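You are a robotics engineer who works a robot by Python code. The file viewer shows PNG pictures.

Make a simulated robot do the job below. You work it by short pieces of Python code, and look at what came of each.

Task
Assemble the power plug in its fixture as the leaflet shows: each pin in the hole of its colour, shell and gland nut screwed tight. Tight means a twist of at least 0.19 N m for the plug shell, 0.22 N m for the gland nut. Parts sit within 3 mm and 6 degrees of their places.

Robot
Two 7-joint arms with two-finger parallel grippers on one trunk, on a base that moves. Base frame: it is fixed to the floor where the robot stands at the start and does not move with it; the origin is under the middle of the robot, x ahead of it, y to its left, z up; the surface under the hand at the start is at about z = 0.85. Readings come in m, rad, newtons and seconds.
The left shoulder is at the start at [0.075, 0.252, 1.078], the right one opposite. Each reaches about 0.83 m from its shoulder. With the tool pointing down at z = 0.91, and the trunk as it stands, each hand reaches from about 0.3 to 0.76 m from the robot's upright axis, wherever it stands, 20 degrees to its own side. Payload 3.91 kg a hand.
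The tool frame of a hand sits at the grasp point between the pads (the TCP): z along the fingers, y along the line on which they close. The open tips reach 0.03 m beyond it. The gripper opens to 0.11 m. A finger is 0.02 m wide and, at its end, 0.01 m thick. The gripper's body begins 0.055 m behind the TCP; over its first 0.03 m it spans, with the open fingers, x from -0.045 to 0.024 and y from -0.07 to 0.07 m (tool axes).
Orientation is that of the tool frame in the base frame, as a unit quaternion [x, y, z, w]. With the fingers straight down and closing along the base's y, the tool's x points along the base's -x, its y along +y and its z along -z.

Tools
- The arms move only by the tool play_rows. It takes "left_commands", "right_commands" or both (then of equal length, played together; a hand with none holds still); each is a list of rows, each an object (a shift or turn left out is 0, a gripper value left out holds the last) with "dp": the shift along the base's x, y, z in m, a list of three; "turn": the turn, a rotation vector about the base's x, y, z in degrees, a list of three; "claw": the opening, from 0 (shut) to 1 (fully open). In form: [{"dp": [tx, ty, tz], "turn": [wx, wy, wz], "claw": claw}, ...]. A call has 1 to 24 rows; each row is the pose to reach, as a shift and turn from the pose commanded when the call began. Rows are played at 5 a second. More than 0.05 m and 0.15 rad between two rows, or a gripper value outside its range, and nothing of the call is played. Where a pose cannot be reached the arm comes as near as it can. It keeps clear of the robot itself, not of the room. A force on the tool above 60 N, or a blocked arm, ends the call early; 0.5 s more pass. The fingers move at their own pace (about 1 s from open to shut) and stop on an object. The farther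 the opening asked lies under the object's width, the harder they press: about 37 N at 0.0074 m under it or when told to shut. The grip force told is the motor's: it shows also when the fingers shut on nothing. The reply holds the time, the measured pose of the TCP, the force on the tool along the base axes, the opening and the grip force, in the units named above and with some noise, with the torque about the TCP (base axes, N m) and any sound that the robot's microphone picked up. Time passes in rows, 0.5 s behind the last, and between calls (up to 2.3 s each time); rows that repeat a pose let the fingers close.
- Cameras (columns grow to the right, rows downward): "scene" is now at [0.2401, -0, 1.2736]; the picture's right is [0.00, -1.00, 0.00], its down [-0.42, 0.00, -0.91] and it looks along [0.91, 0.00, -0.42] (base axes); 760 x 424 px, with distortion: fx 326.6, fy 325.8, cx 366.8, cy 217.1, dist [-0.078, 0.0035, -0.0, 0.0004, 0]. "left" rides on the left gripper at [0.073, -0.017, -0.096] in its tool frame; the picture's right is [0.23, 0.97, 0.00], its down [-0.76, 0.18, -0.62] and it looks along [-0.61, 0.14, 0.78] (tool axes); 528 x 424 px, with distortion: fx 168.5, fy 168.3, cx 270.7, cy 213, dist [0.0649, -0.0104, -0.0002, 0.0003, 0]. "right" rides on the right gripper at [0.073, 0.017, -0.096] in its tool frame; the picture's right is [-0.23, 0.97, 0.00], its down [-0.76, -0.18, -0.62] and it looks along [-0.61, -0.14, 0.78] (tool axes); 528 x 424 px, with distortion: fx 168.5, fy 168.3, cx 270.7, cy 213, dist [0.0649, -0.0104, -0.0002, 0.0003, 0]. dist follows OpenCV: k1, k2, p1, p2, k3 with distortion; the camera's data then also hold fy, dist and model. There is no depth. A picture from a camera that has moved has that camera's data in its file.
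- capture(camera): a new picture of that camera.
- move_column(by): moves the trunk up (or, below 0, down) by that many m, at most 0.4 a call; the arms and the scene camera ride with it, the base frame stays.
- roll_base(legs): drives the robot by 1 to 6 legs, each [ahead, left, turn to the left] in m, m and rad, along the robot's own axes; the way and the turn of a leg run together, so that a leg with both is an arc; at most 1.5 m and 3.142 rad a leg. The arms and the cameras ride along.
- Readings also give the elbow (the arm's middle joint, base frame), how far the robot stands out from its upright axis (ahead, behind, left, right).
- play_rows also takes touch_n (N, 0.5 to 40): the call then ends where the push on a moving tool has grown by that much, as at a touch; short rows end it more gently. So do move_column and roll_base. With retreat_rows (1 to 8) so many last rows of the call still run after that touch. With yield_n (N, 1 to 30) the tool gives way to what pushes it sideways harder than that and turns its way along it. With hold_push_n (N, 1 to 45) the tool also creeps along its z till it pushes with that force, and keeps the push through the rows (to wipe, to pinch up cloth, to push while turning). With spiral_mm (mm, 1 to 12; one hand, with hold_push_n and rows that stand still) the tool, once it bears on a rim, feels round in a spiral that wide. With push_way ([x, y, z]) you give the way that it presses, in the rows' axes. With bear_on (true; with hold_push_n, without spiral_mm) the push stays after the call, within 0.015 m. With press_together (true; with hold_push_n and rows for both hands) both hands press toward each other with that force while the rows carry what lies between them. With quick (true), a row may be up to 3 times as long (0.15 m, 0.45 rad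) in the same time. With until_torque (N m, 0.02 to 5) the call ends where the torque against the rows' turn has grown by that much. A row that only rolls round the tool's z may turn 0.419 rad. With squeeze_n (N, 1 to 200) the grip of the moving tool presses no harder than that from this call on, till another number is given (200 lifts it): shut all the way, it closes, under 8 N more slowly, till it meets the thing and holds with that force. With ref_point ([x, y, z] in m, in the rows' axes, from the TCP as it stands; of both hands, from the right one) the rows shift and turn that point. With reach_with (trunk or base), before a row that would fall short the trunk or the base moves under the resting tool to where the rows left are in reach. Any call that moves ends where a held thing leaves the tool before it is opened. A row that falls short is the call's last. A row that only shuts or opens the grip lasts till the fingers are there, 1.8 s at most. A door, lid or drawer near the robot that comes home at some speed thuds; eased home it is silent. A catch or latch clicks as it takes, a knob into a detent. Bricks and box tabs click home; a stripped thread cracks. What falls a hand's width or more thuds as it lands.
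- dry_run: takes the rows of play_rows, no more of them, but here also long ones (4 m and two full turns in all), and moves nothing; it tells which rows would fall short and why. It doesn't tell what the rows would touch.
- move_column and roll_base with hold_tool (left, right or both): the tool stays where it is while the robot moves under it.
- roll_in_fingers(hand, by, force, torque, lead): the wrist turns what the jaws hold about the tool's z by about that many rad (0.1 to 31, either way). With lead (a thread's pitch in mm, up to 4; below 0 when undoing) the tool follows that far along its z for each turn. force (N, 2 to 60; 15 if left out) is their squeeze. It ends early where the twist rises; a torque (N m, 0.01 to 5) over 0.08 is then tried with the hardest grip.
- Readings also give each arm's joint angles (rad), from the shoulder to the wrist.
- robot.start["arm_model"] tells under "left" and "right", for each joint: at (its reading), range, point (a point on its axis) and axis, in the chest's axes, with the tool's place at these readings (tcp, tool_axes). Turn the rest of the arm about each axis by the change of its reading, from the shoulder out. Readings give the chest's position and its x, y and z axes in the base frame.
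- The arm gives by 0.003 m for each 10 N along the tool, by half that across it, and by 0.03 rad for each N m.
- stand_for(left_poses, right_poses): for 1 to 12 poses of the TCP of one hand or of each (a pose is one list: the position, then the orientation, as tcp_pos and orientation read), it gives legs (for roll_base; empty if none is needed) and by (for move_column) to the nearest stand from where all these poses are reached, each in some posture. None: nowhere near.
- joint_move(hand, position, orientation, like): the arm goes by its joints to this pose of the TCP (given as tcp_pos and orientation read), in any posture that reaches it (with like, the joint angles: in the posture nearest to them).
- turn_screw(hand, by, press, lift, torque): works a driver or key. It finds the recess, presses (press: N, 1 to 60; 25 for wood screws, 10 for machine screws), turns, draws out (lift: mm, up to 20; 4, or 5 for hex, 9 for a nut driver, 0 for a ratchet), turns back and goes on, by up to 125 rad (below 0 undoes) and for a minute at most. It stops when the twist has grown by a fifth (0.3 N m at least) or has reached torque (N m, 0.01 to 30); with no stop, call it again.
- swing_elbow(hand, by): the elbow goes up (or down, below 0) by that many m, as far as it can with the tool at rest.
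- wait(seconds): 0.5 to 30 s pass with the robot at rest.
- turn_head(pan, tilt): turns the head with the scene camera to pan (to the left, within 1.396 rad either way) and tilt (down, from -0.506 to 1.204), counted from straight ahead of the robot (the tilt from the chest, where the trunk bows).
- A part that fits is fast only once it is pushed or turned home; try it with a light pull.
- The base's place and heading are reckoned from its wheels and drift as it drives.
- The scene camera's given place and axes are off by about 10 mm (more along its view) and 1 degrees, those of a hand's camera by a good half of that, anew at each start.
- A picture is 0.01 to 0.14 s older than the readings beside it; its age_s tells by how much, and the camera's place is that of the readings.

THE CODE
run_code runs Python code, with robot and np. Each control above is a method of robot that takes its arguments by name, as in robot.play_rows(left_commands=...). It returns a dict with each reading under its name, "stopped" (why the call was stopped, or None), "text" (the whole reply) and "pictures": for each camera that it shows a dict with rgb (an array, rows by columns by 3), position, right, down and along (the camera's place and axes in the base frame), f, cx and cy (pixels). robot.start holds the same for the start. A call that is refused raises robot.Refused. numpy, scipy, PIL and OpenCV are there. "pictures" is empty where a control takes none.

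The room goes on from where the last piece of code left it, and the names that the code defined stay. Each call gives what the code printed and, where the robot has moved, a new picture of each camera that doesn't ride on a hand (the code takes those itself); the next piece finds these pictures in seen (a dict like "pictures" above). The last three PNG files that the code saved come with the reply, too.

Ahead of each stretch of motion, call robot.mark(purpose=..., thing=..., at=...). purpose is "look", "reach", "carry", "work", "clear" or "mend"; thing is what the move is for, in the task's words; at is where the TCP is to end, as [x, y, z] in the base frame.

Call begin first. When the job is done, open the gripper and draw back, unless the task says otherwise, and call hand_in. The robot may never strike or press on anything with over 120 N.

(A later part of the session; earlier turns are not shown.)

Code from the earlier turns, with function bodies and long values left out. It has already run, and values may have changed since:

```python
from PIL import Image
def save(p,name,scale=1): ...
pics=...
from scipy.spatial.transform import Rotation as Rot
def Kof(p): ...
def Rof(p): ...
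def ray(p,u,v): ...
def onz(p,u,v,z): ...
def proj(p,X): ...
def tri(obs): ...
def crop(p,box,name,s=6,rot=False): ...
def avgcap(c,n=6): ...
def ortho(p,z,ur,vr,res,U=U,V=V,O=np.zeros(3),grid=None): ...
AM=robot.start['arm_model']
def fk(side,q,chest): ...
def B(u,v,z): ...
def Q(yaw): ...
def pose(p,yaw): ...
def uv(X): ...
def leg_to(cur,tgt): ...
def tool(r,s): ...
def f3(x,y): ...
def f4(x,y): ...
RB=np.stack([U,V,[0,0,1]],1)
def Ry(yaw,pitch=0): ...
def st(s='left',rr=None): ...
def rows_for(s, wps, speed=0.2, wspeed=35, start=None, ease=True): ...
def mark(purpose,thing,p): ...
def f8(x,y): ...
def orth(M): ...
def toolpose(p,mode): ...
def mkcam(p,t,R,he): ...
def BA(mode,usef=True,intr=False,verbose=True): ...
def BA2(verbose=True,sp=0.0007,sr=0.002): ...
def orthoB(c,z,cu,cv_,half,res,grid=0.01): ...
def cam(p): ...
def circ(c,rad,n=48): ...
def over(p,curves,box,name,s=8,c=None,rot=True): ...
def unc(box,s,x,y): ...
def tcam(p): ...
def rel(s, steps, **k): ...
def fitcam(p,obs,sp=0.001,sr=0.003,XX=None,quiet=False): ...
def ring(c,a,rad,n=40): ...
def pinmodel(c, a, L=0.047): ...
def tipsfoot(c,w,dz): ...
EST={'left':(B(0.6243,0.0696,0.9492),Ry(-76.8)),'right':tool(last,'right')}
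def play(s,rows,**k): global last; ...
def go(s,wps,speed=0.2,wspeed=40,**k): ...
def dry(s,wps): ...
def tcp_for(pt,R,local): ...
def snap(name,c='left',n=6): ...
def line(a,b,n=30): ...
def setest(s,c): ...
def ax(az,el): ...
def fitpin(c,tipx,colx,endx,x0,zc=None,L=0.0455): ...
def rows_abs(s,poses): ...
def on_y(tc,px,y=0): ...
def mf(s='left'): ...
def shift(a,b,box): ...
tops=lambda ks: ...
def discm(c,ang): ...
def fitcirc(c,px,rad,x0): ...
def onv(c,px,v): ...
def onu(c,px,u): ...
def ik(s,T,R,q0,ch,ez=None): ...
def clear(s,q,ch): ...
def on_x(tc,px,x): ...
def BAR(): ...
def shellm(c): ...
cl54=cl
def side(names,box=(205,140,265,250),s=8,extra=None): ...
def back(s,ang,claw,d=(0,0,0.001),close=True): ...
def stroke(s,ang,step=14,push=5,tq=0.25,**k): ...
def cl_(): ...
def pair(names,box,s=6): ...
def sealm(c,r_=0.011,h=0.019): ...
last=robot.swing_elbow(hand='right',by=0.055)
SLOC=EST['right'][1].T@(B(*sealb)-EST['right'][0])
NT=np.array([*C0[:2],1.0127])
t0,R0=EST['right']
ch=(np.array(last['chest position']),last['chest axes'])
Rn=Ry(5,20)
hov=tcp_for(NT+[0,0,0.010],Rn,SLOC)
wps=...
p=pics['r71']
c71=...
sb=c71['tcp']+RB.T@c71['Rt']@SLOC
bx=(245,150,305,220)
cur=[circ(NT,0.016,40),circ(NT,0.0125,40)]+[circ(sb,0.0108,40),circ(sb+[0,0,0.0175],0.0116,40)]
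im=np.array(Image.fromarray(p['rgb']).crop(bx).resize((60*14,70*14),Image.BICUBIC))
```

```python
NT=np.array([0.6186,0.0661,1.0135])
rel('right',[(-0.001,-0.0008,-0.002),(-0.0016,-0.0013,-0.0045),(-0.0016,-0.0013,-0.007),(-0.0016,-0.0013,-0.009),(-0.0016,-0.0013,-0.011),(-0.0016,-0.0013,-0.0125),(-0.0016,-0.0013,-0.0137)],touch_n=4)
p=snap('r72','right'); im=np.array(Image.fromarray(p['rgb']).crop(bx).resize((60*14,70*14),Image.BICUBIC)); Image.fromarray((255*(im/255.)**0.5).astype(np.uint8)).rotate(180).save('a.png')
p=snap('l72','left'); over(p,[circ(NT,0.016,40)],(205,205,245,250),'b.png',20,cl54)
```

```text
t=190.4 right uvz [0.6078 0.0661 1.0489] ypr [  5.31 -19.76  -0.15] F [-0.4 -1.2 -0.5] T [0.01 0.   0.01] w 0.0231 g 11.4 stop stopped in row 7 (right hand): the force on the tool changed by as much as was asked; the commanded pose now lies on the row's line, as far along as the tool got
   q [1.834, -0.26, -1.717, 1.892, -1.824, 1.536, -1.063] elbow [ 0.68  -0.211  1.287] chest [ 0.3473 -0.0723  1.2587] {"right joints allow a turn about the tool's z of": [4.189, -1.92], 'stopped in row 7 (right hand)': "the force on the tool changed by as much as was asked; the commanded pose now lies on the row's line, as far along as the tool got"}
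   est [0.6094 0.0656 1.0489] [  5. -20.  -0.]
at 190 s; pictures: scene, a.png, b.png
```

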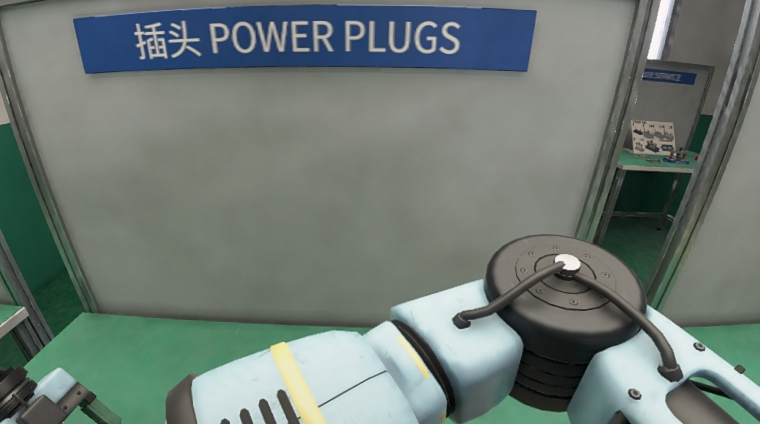

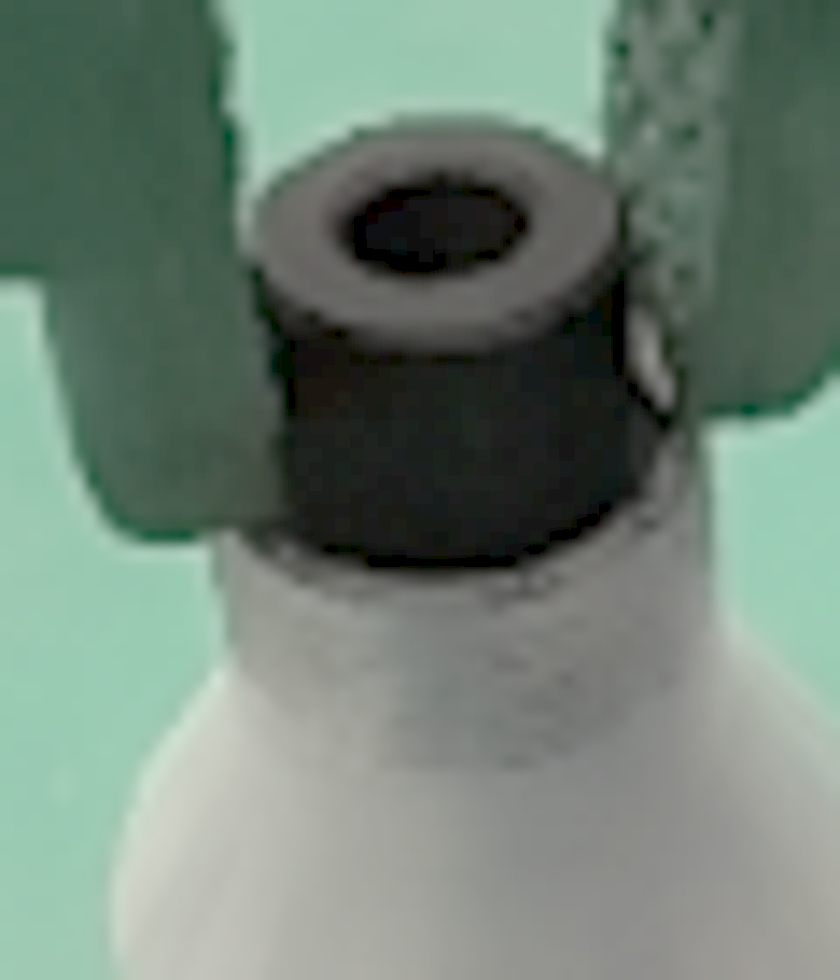

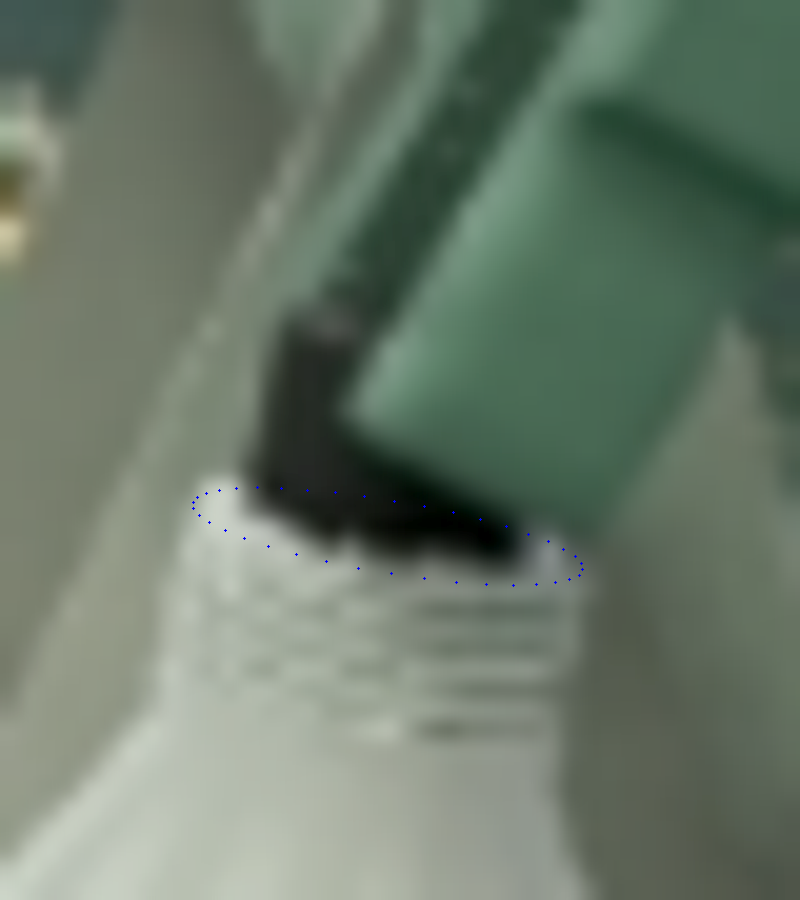

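```python
rel('right',[(0.0001,-0.0005,-0.0005),(0.0002,-0.0007,-0.0015),(0.0002,-0.0007,-0.0028),(0.0002,-0.0007,-0.004),(0.0002,-0.0007,-0.005)],touch_n=8)
def lookn(n):
    p=snap('r%d'%n,'right'); im=np.array(Image.fromarray(p['rgb']).crop(bx).resize((60*12,70*12),Image.BICUBIC)); a=np.array(Image.fromarray((255*(im/255.)**0.5).astype(np.uint8)).rotate(180))
    p=snap('l%d'%n,'left'); over(p,[circ(NT,0.016,40)],(205,205,245,247),'b.png',20,cl54)
    Image.fromarray(np.hstack([a,np.array(Image.open('b.png'))])).save('b.png')
lookn(73)
```

```text
t=191.7 right uvz [0.6097 0.066  1.0441] ypr [  5.29 -19.85  -0.01] F [-0.3 -0.6  3.5] T [0.01 0.02 0.02] w 0.0231 g 11.0 stop None
   q [1.829, -0.26, -1.726, 1.892, -1.831, 1.529, -1.061] elbow [ 0.678 -0.207  1.287] chest [ 0.3472 -0.0723  1.2587] {"right joints allow a turn about the tool's z of": [4.189, -1.745]}
   est [0.6096 0.0649 1.0439] [  5. -20.  -0.]
at 192 s; pictures: scene, b.png
```

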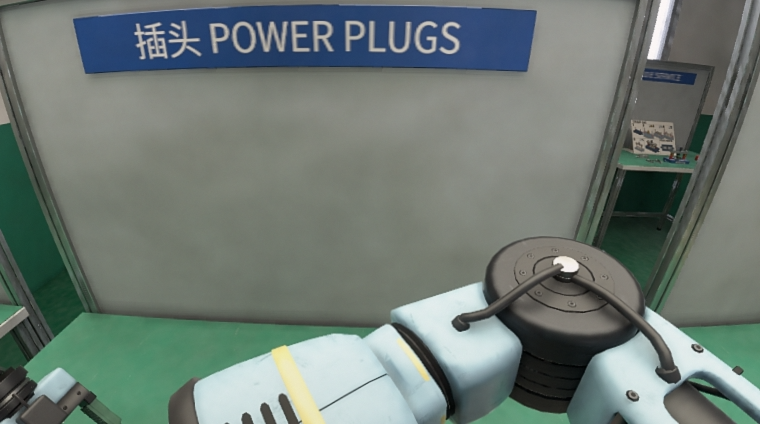

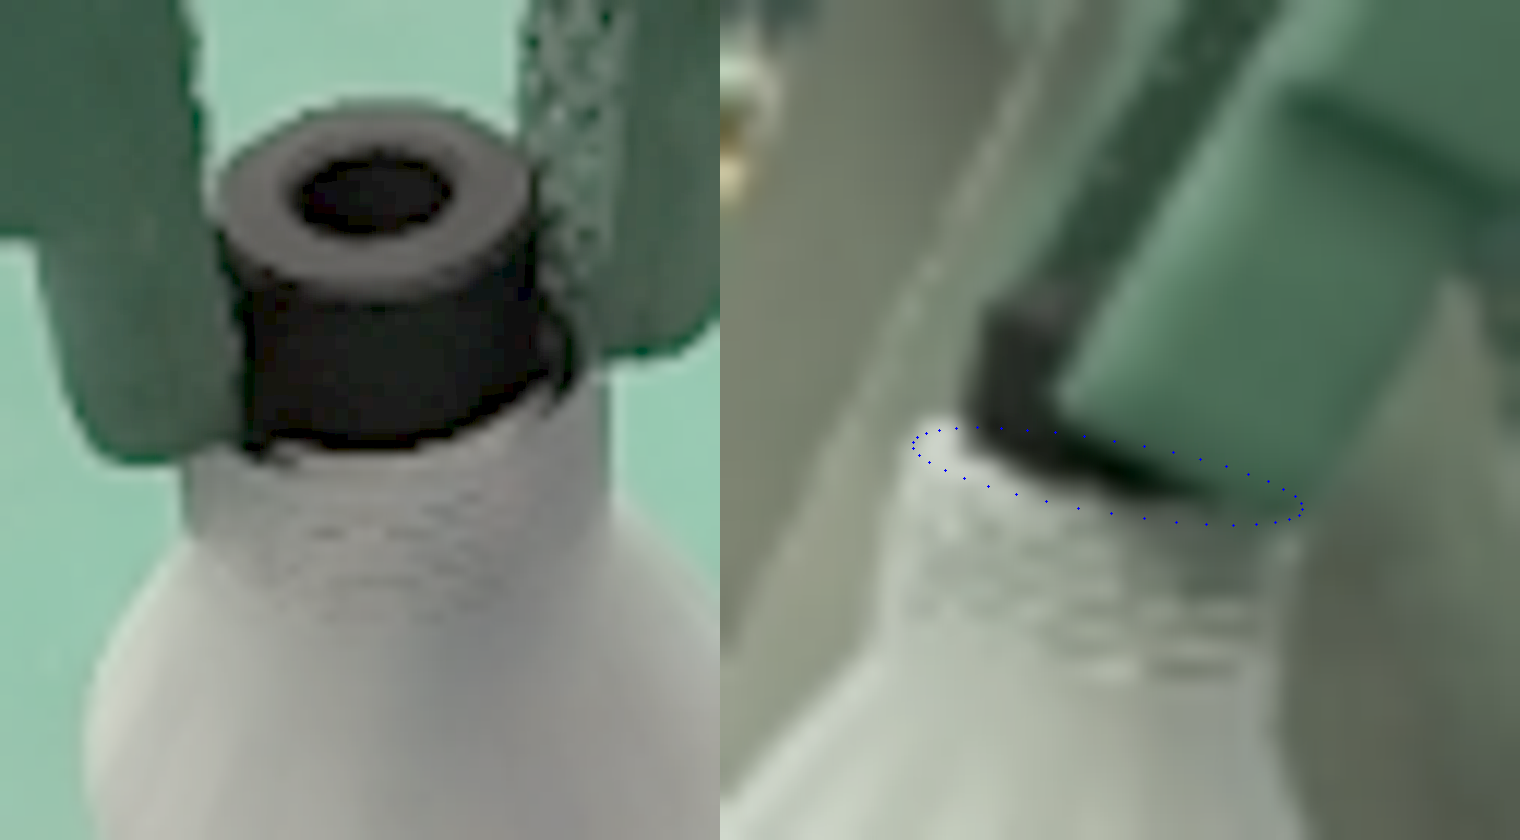

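```python
e=uv(EST['right'][0]); mark('clear','seal',e+[0,0,0.017])
rel('right',[(0,0,0.0005,None,0.30),(0,0,0.0008,None,0.30),(0,0,0.005,None,0.30),(0,0,0.012,None,0.30),(0,0,0.017,None,0.30)])
lookn(74); print(last['text'][-400:])
```

```text
t=193.4 right uvz [0.6101 0.0639 1.0616] ypr [  5.29 -19.85  -0.01] F [ 0.5 -0.2  0. ] T [ 0.   -0.01  0.03] w 0.0331 g 0.1 stop None
   q [1.854, -0.251, -1.689, 1.897, -1.801, 1.55, -1.072] elbow [ 0.678 -0.212  1.294] chest [ 0.3474 -0.0723  1.2587] {"right joints allow a turn about the tool's z of": [4.189, -1.92]}
   est [0.6096 0.0649 1.0609] [  5. -20.  -0.]
072]
right_elbow: [0.4985, -0.5056, 1.2941]
right joints allow a turn about the tool's z of: [4.189, -1.92]
trunk travel left (down, up): [-0.509, 0.006]
robot x, y, heading: [0.2795, -0.2338, -0.487]
stands out: [0.393, 0.28, 0.65, 0.319]
chest position: [0.2728, -0.2269, 1.2587]
chest axes: [[0.8724, -0.4661, -0.1472], [0.4712, 0.882, 0.0], [0.1298, -0.0693, 0.9891]]
head pan, tilt: [0.0, 0.436]
at 193 s; pictures: scene, b.png
```

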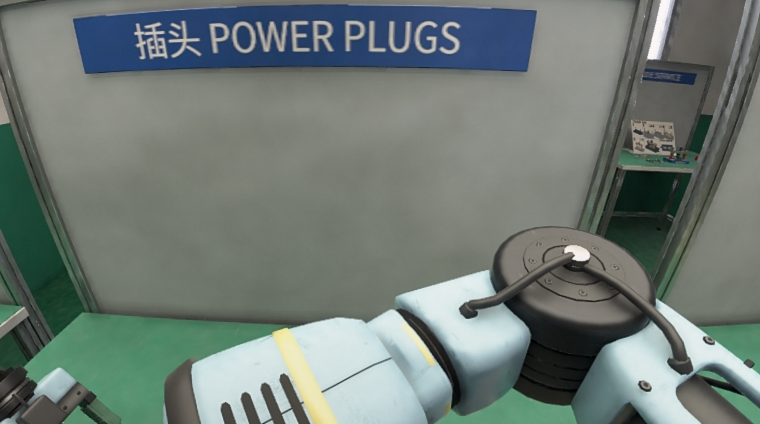

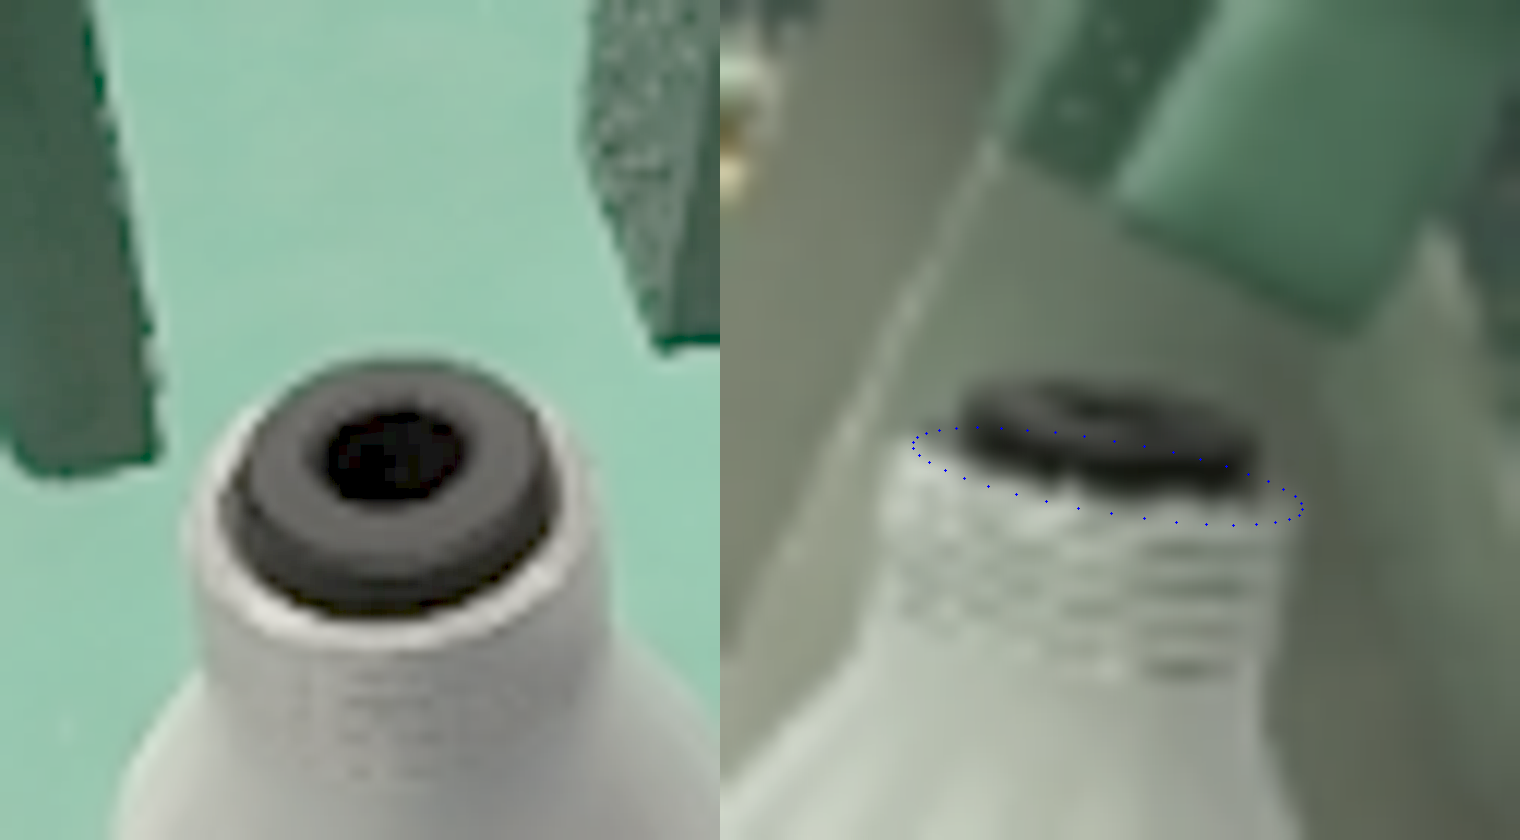

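```python
e=uv(EST['right'][0]); mark('work','seal',e+[0.008,0.0008,-0.014])
rel('right',[(0.003,0.0003,0,None,0.04),(0.006,0.0006,-0.002,None,0.04),(0.008,0.0008,-0.005,None,0.04),(0.008,0.0008,-0.008,None,0.04)]+[(0.008,0.0008,-z,None,0.04) for z in np.arange(0.010,0.0225,0.0015)],touch_n=13)
lookn(75)
```

```text
t=196.1 right uvz [0.6182 0.0655 1.0503] ypr [  5.25 -20.2    0.07] F [-0.1  0.4  2.9] T [ 0.01 -0.03  0.02] w 0.0064 g 0.1 stop stopped in row 11 (right hand): the force on the tool changed by as much as was asked; the commanded pose now lies on the row's line, as far along as the tool got
   q [1.838, -0.25, -1.719, 1.878, -1.831, 1.524, -1.084] elbow [ 0.682 -0.213  1.289] chest [ 0.3471 -0.0725  1.2587] {"right joints allow a turn about the tool's z of": [4.189, -1.92], 'stopped in row 11 (right hand)': "the force on the tool changed by as much as was asked; the commanded pose now lies on the row's line, as far along as the tool got"}
   est [0.6176 0.0657 1.0503] [  5. -20.  -0.]
at 196 s; pictures: scene, b.png
```

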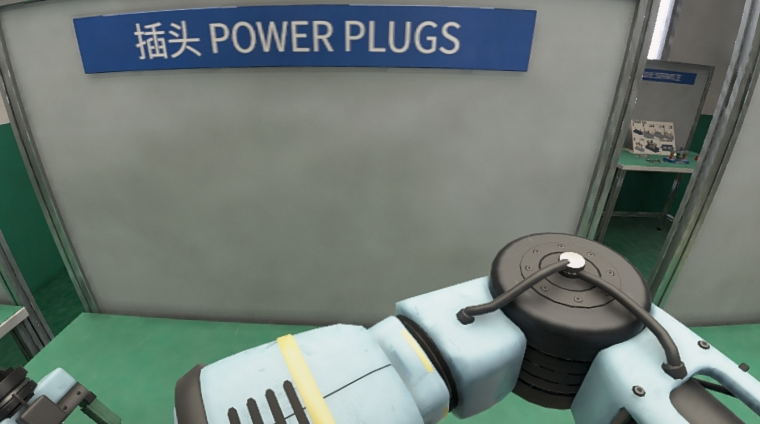

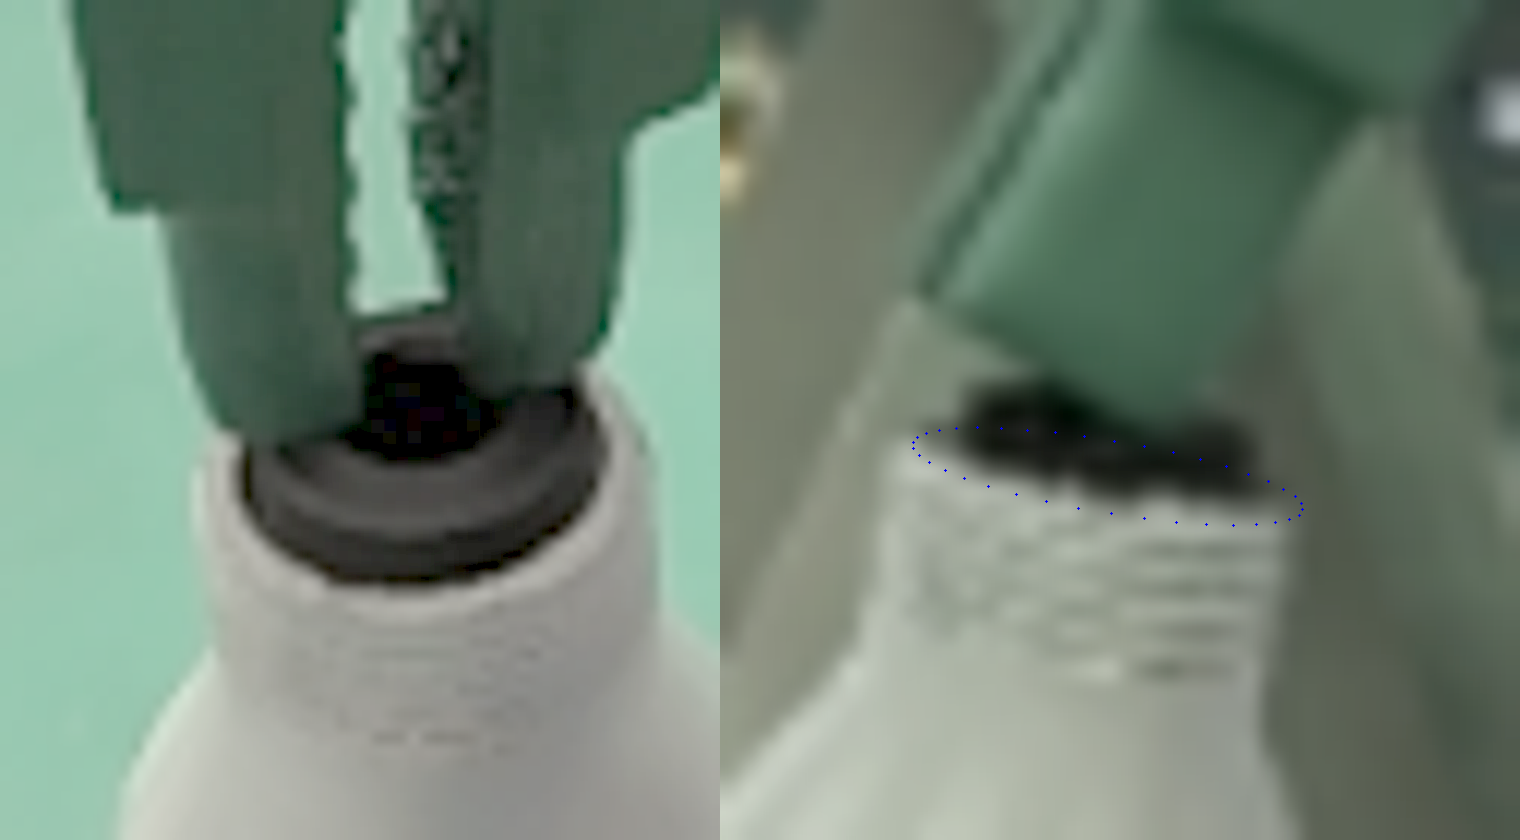

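```python
ch=(np.array(last['chest position']),last['chest axes'])
e=uv(EST['right'][0])
wR=[(tuple(e+[0.002,0,0.02]),None,None),((0.72,0.05,1.09),Ry(25,22),0.3),((0.80,-0.03,1.07),Ry(105,30),0.5)]
rows=rows_for('right',wR,0.2,40,start=EST['right']); print(len(rows))
t0,R0=EST['right']; q=np.array(last['right_joint angles'])
for r_ in rows:
    t=t0+r_['dp']; R=Rot.from_rotvec(r_['turn'],degrees=True).as_matrix()@R0
    q,er=ik('right',uv(t),R,q,ch); print(uv(t).round(3),'cam',uv(t+R@[0.073,0.017,-0.096]).round(3),q.round(2),round(er,2),clear('right',q,ch))
print(robot.dry_run(right_commands=rows)['text'])
print(AM['left']['range'])
q0=np.array(last['left_joint angles'])
for yw in (-95,-60,-30,0):
    q,er=ik('left',(0.5323,0.1465,0.8855),Ry(yw,0),q0,ch); print('pick',yw,q.round(2),round(er,2),uv(fk('left',q,ch)[0][3]).round(3))
q=q0
for yw in (-95,-60,-30,0,20,-100,-150,-190):
    q,er=ik('left',(0.6186,0.0661,1.04),Ry(yw,0),q,ch); print('neck',yw,q.round(2),round(er,2),uv(fk('left',q,ch)[0][3]).round(3))
for n in ('s1','s2','s49'): Image.fromarray(pics[n]['rgb']).save(n+'.png')
```

```text
16
[0.619 0.066 1.069] cam [0.517 0.074 1.134] [ 1.86 -0.24 -1.68  1.87 -1.79  1.55 -1.1 ] 0.0 (array([0.17 , 0.147]), array([ 0.68 , -0.217,  1.298]))
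[0.643 0.064 1.081] cam [0.539 0.061 1.145] [ 1.88 -0.18 -1.67  1.86 -1.8   1.51 -1.27] 0.0 (array([0.174, 0.152]), array([ 0.685, -0.235,  1.305]))
[0.688 0.058 1.088] cam [0.585 0.043 1.151] [ 1.88 -0.1  -1.67  1.81 -1.81  1.43 -1.51] 0.0 (array([0.175, 0.151]), array([ 0.691, -0.261,  1.306]))
[0.72 0.05 1.09] cam [0.618 0.022 1.152] [ 1.88 -0.04 -1.67  1.78 -1.82  1.37 -1.71] 0.0 (array([0.173, 0.153]), array([ 0.694, -0.283,  1.304]))
[0.731 0.041 1.09 ] cam [ 0.634 -0.     1.151] [ 1.86  0.03 -1.67  1.8  -1.83  1.3  -1.86] 0.0 (array([0.171, 0.152]), array([ 0.697, -0.304,  1.301]))
[0.742 0.031 1.09 ] cam [ 0.65  -0.022  1.15 ] [ 1.85  0.09 -1.67  1.81 -1.82  1.25 -2.03] 0.0 (array([0.168, 0.155]), array([ 0.698, -0.324,  1.297]))
[0.753 0.022 1.09 ] cam [ 0.668 -0.043  1.148] [ 1.84  0.14 -1.67  1.81 -1.8   1.19 -2.2 ] 0.0 (array([0.164, 0.16 ]), array([ 0.698, -0.343,  1.292]))
[0.762 0.012 1.089] cam [ 0.685 -0.063  1.146] [ 1.82  0.19 -1.66  1.81 -1.77  1.14 -2.38] 0.0 (array([0.159, 0.167]), array([ 0.697, -0.36 ,  1.286]))
[0.771 0.003 1.088] cam [ 0.703 -0.081  1.144] [ 1.8   0.24 -1.65  1.79 -1.72  1.1  -2.57] 0.0 (array([0.155, 0.172]), array([ 0.696, -0.375,  1.28 ]))
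[ 0.779 -0.005  1.087] cam [ 0.722 -0.098  1.142] [ 1.77  0.27 -1.63  1.77 -1.66  1.08 -2.77] 0.0 (array([0.149, 0.165]), array([ 0.694, -0.387,  1.272]))
[ 0.785 -0.012  1.086] cam [ 0.74  -0.112  1.138] [ 1.75  0.3  -1.61  1.74 -1.6   1.07 -2.97] 0.0 (array([0.142, 0.157]), array([ 0.693, -0.396,  1.264]))
[ 0.791 -0.018  1.083] cam [ 0.757 -0.124  1.135] [ 1.85  0.32 -1.74  1.8  -1.57  0.94 -2.98] 28.81 (array([0.165, 0.176]), array([ 0.69 , -0.4  ,  1.293]))
[ 0.795 -0.024  1.08 ] cam [ 0.774 -0.133  1.13 ] [ 1.95  0.31 -1.88  1.86 -1.57  0.78 -2.98] 56.82 (array([0.187, 0.161]), array([ 0.685, -0.399,  1.322]))
[ 0.798 -0.027  1.077] cam [ 0.79  -0.139  1.125] [ 2.11  0.25 -2.1   1.92 -1.57  0.53 -2.98] 81.5 (array([0.217, 0.141]), array([ 0.676, -0.383,  1.367]))
[ 0.8   -0.03   1.073] cam [ 0.805 -0.142  1.12 ] [ 2.33  0.07 -2.45  1.95 -1.57  0.08 -2.98] 99.86 (array([0.253, 0.123]), array([ 0.652, -0.329,  1.429]))
[ 0.8  -0.03  1.07] cam [ 0.812 -0.142  1.117] [ 2.35 -0.04 -2.55  1.63 -2.84 -0.55 -1.69] 37.92 (array([0.255, 0.205]), array([ 0.649, -0.296,  1.432]))
right hand would fall short: row 12, 13, 14, 15, 16 (row 12: joint 7 at its end (1 is at the shoulder); short by 0.007 m and 0.105 rad; another posture of the arm reaches the last pose; with reach_with the robot looks for a place from which the rows are in reach)
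[[-1.15192, 2.96706], [-0.40143, 2.56563], [-2.56563, 2.56563], [0.03491, 2.51327], [-2.86234, 2.86234], [-2.00713, 2.00713], [-3.00197, 3.00197]]
pick -95 [ 1.77  0.7  -2.55  2.49  0.78 -1.02  0.35] 13.86 [0.635 0.379 1.244]
pick -60 [ 1.71  0.76 -2.47  2.49  0.79 -1.08  0.89] 13.84 [0.622 0.394 1.23 ]
pick -30 [ 1.65  0.81 -2.4   2.49  0.8  -1.13  1.36] 13.84 [0.61  0.406 1.216]
pick 0 [ 1.59  0.85 -2.33  2.49  0.8  -1.17  1.84] 13.86 [0.599 0.414 1.205]
neck -95 [ 1.35  0.69 -1.3   2.44  1.41 -1.81  0.04] 0.0 [0.628 0.367 1.163]
neck -60 [ 1.31  0.68 -1.27  2.44  1.4  -1.83  0.65] 0.0 [0.626 0.365 1.155]
neck -30 [ 1.28  0.67 -1.24  2.44  1.39 -1.86  1.17] 0.0 [0.624 0.363 1.148]
neck 0 [ 1.25  0.66 -1.2   2.44  1.38 -1.89  1.68] 0.0 [0.623 0.361 1.14 ]
neck 20 [ 1.23  0.65 -1.18  2.44  1.37 -1.91  2.03] 0.0 [0.621 0.36  1.134]
neck -100 [ 1.34  0.68 -1.29  2.44  1.4  -1.81 -0.05] 0.0 [0.627 0.367 1.161]
neck -150 [ 1.38  0.69 -1.33  2.44  1.41 -1.78 -0.91] 0.0 [0.629 0.369 1.171]
neck -190 [ 1.41  0.7  -1.36  2.44  1.42 -1.75 -1.61] 0.0 [0.631 0.37  1.178]
at 196 s; pictures: scene, s1.png, s2.png, s49.png
```

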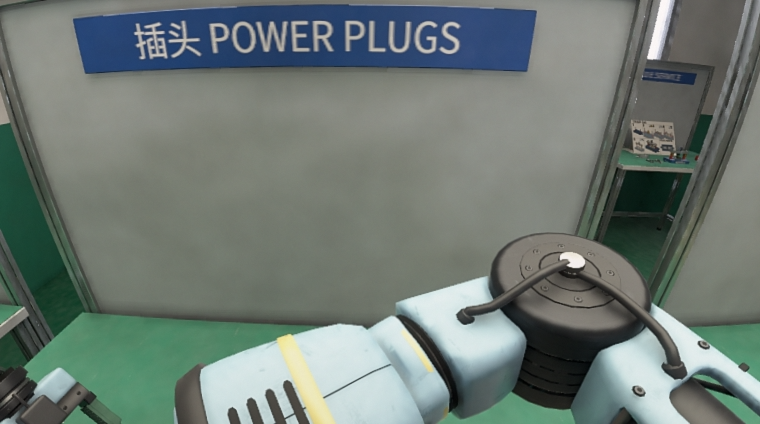

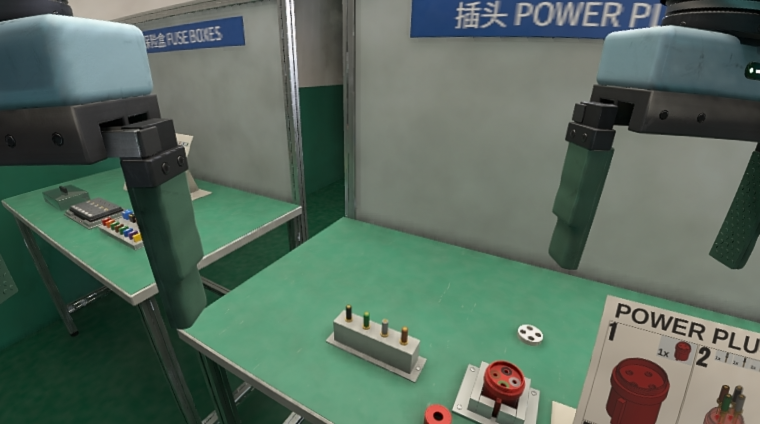

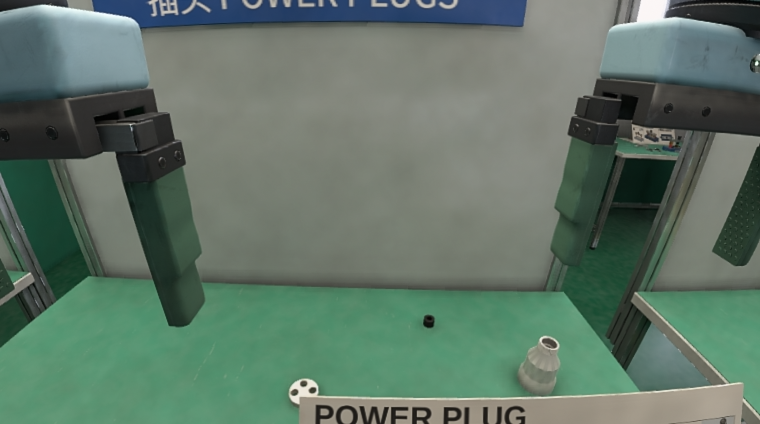

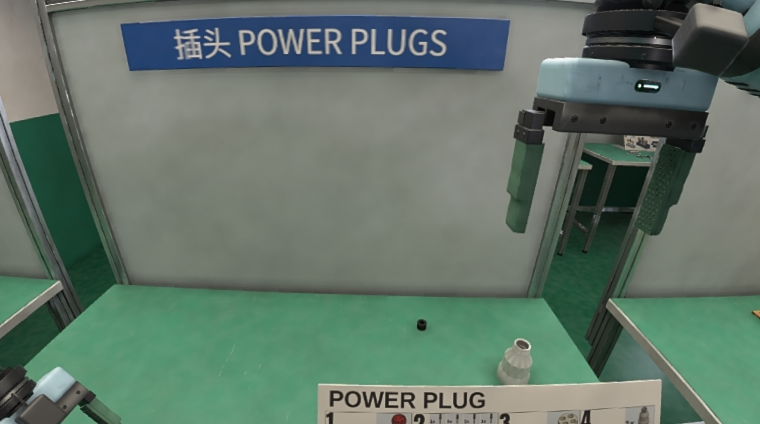

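```python
NUT=np.array([0.5323,0.1465,0.8763])
for yw in (-40,):
    wR=[(tuple(e+[0.0,0,0.015]),None,None),((0.545,0.135,1.05),Ry(yw,5),0.55),((0.5323,0.1465,0.95),Ry(yw,0),0.55),((0.5323,0.1465,0.8855),Ry(yw,0),0.55)]
    rows=rows_for('right',wR,0.2,40,start=EST['right']); print(len(rows))
    t0,R0=EST['right']; q=np.array(last['right_joint angles'])
    for r_ in rows:
        t=t0+r_['dp']; R=Rot.from_rotvec(r_['turn'],degrees=True).as_matrix()@R0
        q,er=ik('right',uv(t),R,q,ch); print(uv(t).round(3),'cam',uv(t+R@[0.073,0.017,-0.096]).round(3),q.round(2),round(er,2),clear('right',q,ch),uv(fk('right',q,ch)[0][5]).round(3))
    print(robot.dry_run(right_commands=rows)['text'])
print((fk('left',q0,ch)[0]@RB).round(3))
```

```text
12
[0.618 0.066 1.065] cam [0.515 0.075 1.131] [ 1.86 -0.24 -1.68  1.87 -1.79  1.55 -1.09] 0.0 (array([0.168, 0.145]), array([ 0.68 , -0.216,  1.296])) [0.554 0.061 1.244]
[0.613 0.07  1.065] cam [0.515 0.091 1.135] [ 1.84 -0.27 -1.67  1.83 -1.75  1.57 -0.99] 0.0 (array([0.164, 0.145]), array([ 0.678, -0.209,  1.291])) [0.556 0.071 1.246]
[0.601 0.081 1.064] cam [0.51  0.113 1.138] [ 1.82 -0.31 -1.65  1.78 -1.72  1.59 -0.87] 0.0 (array([0.16 , 0.145]), array([ 0.673, -0.196,  1.284])) [0.552 0.086 1.247]
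[0.586 0.096 1.062] cam [0.503 0.137 1.14 ] [ 1.8  -0.36 -1.64  1.72 -1.68  1.61 -0.76] 0.0 (array([0.155, 0.144]), array([ 0.666, -0.179,  1.278])) [0.546 0.103 1.247]
[0.571 0.111 1.059] cam [0.496 0.162 1.141] [ 1.66 -0.38 -1.57  1.69 -1.74  1.71 -0.65] 9.49 (array([0.121, 0.121]), array([ 0.664, -0.173,  1.239])) [0.543 0.11  1.246]
[0.556 0.125 1.055] cam [0.492 0.183 1.141] [ 1.65 -0.38 -1.57  1.69 -1.71  1.67 -0.52] 22.68 (array([0.117, 0.117]), array([ 0.664, -0.173,  1.235])) [0.543 0.111 1.244]
[0.546 0.134 1.051] cam [0.493 0.199 1.14 ] [ 1.63 -0.38 -1.57  1.68 -1.69  1.64 -0.4 ] 30.32 (array([0.111, 0.111]), array([ 0.663, -0.173,  1.229])) [0.546 0.112 1.24 ]
[0.539 0.14  1.03 ] cam [0.49  0.204 1.122] [ 1.51 -0.38 -1.57  1.67 -1.79  1.67 -0.4 ] 31.63 (array([0.078, 0.078]), array([ 0.658, -0.173,  1.194])) [0.544 0.113 1.218]
[0.534 0.145 0.985] cam [0.487 0.207 1.08 ] [ 1.27 -0.38 -1.57  1.64 -2.    1.73 -0.47] 28.0 (array([0.008, 0.008]), array([ 0.635, -0.173,  1.126])) [0.54  0.117 1.172]
[0.532 0.146 0.942] cam [0.487 0.206 1.038] [ 1.08 -0.38 -1.57  1.57 -2.18  1.76 -0.57] 20.26 (array([0.005, 0.005]), array([ 0.606, -0.173,  1.078])) [0.538 0.123 1.13 ]
[0.532 0.146 0.905] cam [0.487 0.206 1.001] [ 0.95 -0.38 -1.57  1.49 -2.32  1.76 -0.65] 15.2 (array([0.009, 0.009]), array([ 0.58 , -0.173,  1.048])) [0.535 0.129 1.093]
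[0.532 0.146 0.886] cam [0.487 0.206 0.982] [ 0.89 -0.38 -1.57  1.45 -2.38  1.74 -0.69] 13.05 (array([0.016, 0.016]), array([ 0.568, -0.173,  1.036])) [0.534 0.131 1.074]
right hand would fall short: row 4, 5, 6, 7, 8, 9, 10, 11, 12 (row 4: the arm would meet the robot's body; short by 0.021 m and 0.14 rad; no clear posture reaches the last pose from here; it does with the base 0.0 m ahead and 0.1 to the left; it does with the tool turned by [0.489, 0.192, 0.0] rad about the base axes; with reach_with the robot looks for a place from which the rows are in reach)
[[0.367 0.109 1.256]
 [0.367 0.179 1.256]
 [0.374 0.279 1.25 ]
 [0.418 0.509 1.233]
 [0.514 0.477 1.219]
 [0.684 0.357 1.198]
 [0.681 0.326 1.153]
 [0.674 0.249 1.042]]
at 196 s; pictures: scene
```

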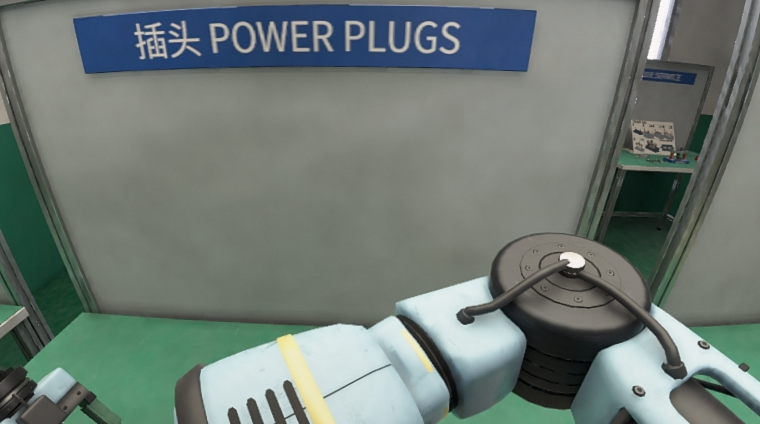

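```python
ims=[np.array(Image.fromarray(pics[n]['rgb']).rotate(180)) for n in ('r0','r1','r2','l2','r49','r50')]
Image.fromarray(np.vstack([np.hstack(ims[:3]),np.hstack(ims[3:])])).save('a.png')
for back_ in (0.06,0.09):
    ch2=(ch[0]-B(back_,0,0),ch[1]); q=q0
    for yw in (-95,-60,-40):
        q,er=ik('left',(0.5323,0.1465,0.8855),Ry(yw,0),q0,ch2); print('pick',yw,q.round(2),round(er,2),uv(fk('left',q,ch2)[0][3]).round(3))
    for yw in (-30,30,-60,-140,-210):
        q,er=ik('left',(0.6186,0.0661,1.04),Ry(yw,0),q,ch2); print('neck',yw,q.round(2),round(er,2),uv(fk('left',q,ch2)[0][3]).round(3))
import os; print([f for f in os.listdir('.') if f.endswith('png')])
```

```text
pick -95 [ 0.79  0.98 -1.28  2.4   0.86 -1.58 -0.32] 0.0 [0.439 0.44  1.093]
pick -60 [ 0.7   0.97 -1.19  2.4   0.85 -1.62  0.26] 0.0 [0.429 0.437 1.082]
pick -40 [ 0.65  0.95 -1.14  2.39  0.84 -1.64  0.58] 0.0 [0.423 0.435 1.074]
neck -30 [ 1.15  0.6  -1.04  2.24  1.3  -1.99  0.94] 0.0 [0.56  0.346 1.113]
neck 30 [ 1.15  0.6  -1.04  2.25  1.3  -1.99  1.99] 0.0 [0.56  0.346 1.113]
neck -60 [ 1.25  0.64 -1.15  2.24  1.35 -1.89  0.44] 0.0 [0.566 0.356 1.139]
neck -140 [ 1.32  0.66 -1.23  2.25  1.38 -1.83 -0.94] 0.0 [0.569 0.362 1.158]
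neck -210 [ 1.38  0.68 -1.3   2.25  1.4  -1.78 -2.15] 0.0 [0.572 0.366 1.172]
pick -95 [ 0.85  0.96 -1.29  2.31  0.92 -1.56 -0.37] 0.0 [0.424 0.434 1.097]
pick -60 [ 0.78  0.94 -1.2   2.31  0.9  -1.6   0.21] 0.0 [0.415 0.432 1.086]
pick -40 [ 0.73  0.93 -1.15  2.31  0.89 -1.62  0.54] 0.0 [0.41  0.43  1.078]
neck -30 [ 1.16  0.58 -1.02  2.14  1.27 -1.99  0.85] 0.0 [0.534 0.339 1.114]
neck 30 [ 1.16  0.58 -1.02  2.14  1.27 -1.99  1.89] 0.0 [0.534 0.339 1.114]
neck -60 [ 1.26  0.62 -1.14  2.14  1.33 -1.89  0.35] 0.0 [0.54  0.351 1.14 ]
neck -140 [ 1.34  0.65 -1.22  2.14  1.37 -1.82 -1.03] 0.0 [0.544 0.357 1.16 ]
neck -210 [ 1.39  0.66 -1.29  2.14  1.39 -1.77 -2.24] 0.0 [0.546 0.361 1.174]
['r0c.png', 't.png', 'a.png', 'c.png', 'scene.png', 's2.png', 's1.png', 'left.png', 's49.png', 'b.png', 'right.png']
at 196 s; pictures: a.png
```

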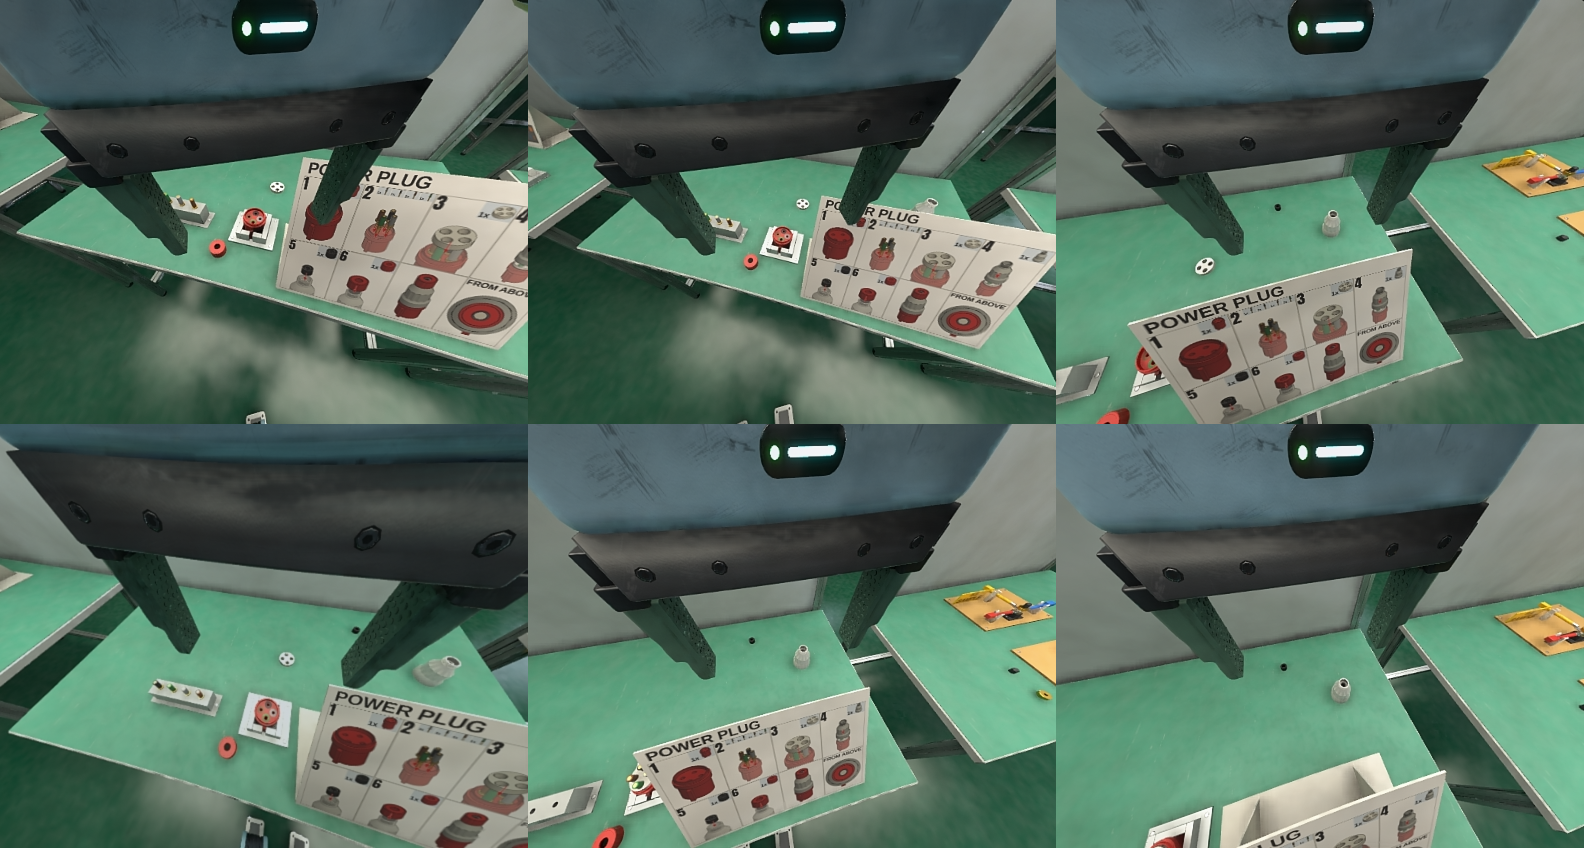

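```python
crop(pics['r0'],(0,70,260,190),'a.png',6,True)
im=pics['r74']['rgb']; Image.fromarray((255*(im/255.)**0.7).astype(np.uint8)).resize((1320,1060),Image.BICUBIC).rotate(180).save('b.png')
```

```text
at 196 s; pictures: a.png, b.png
```

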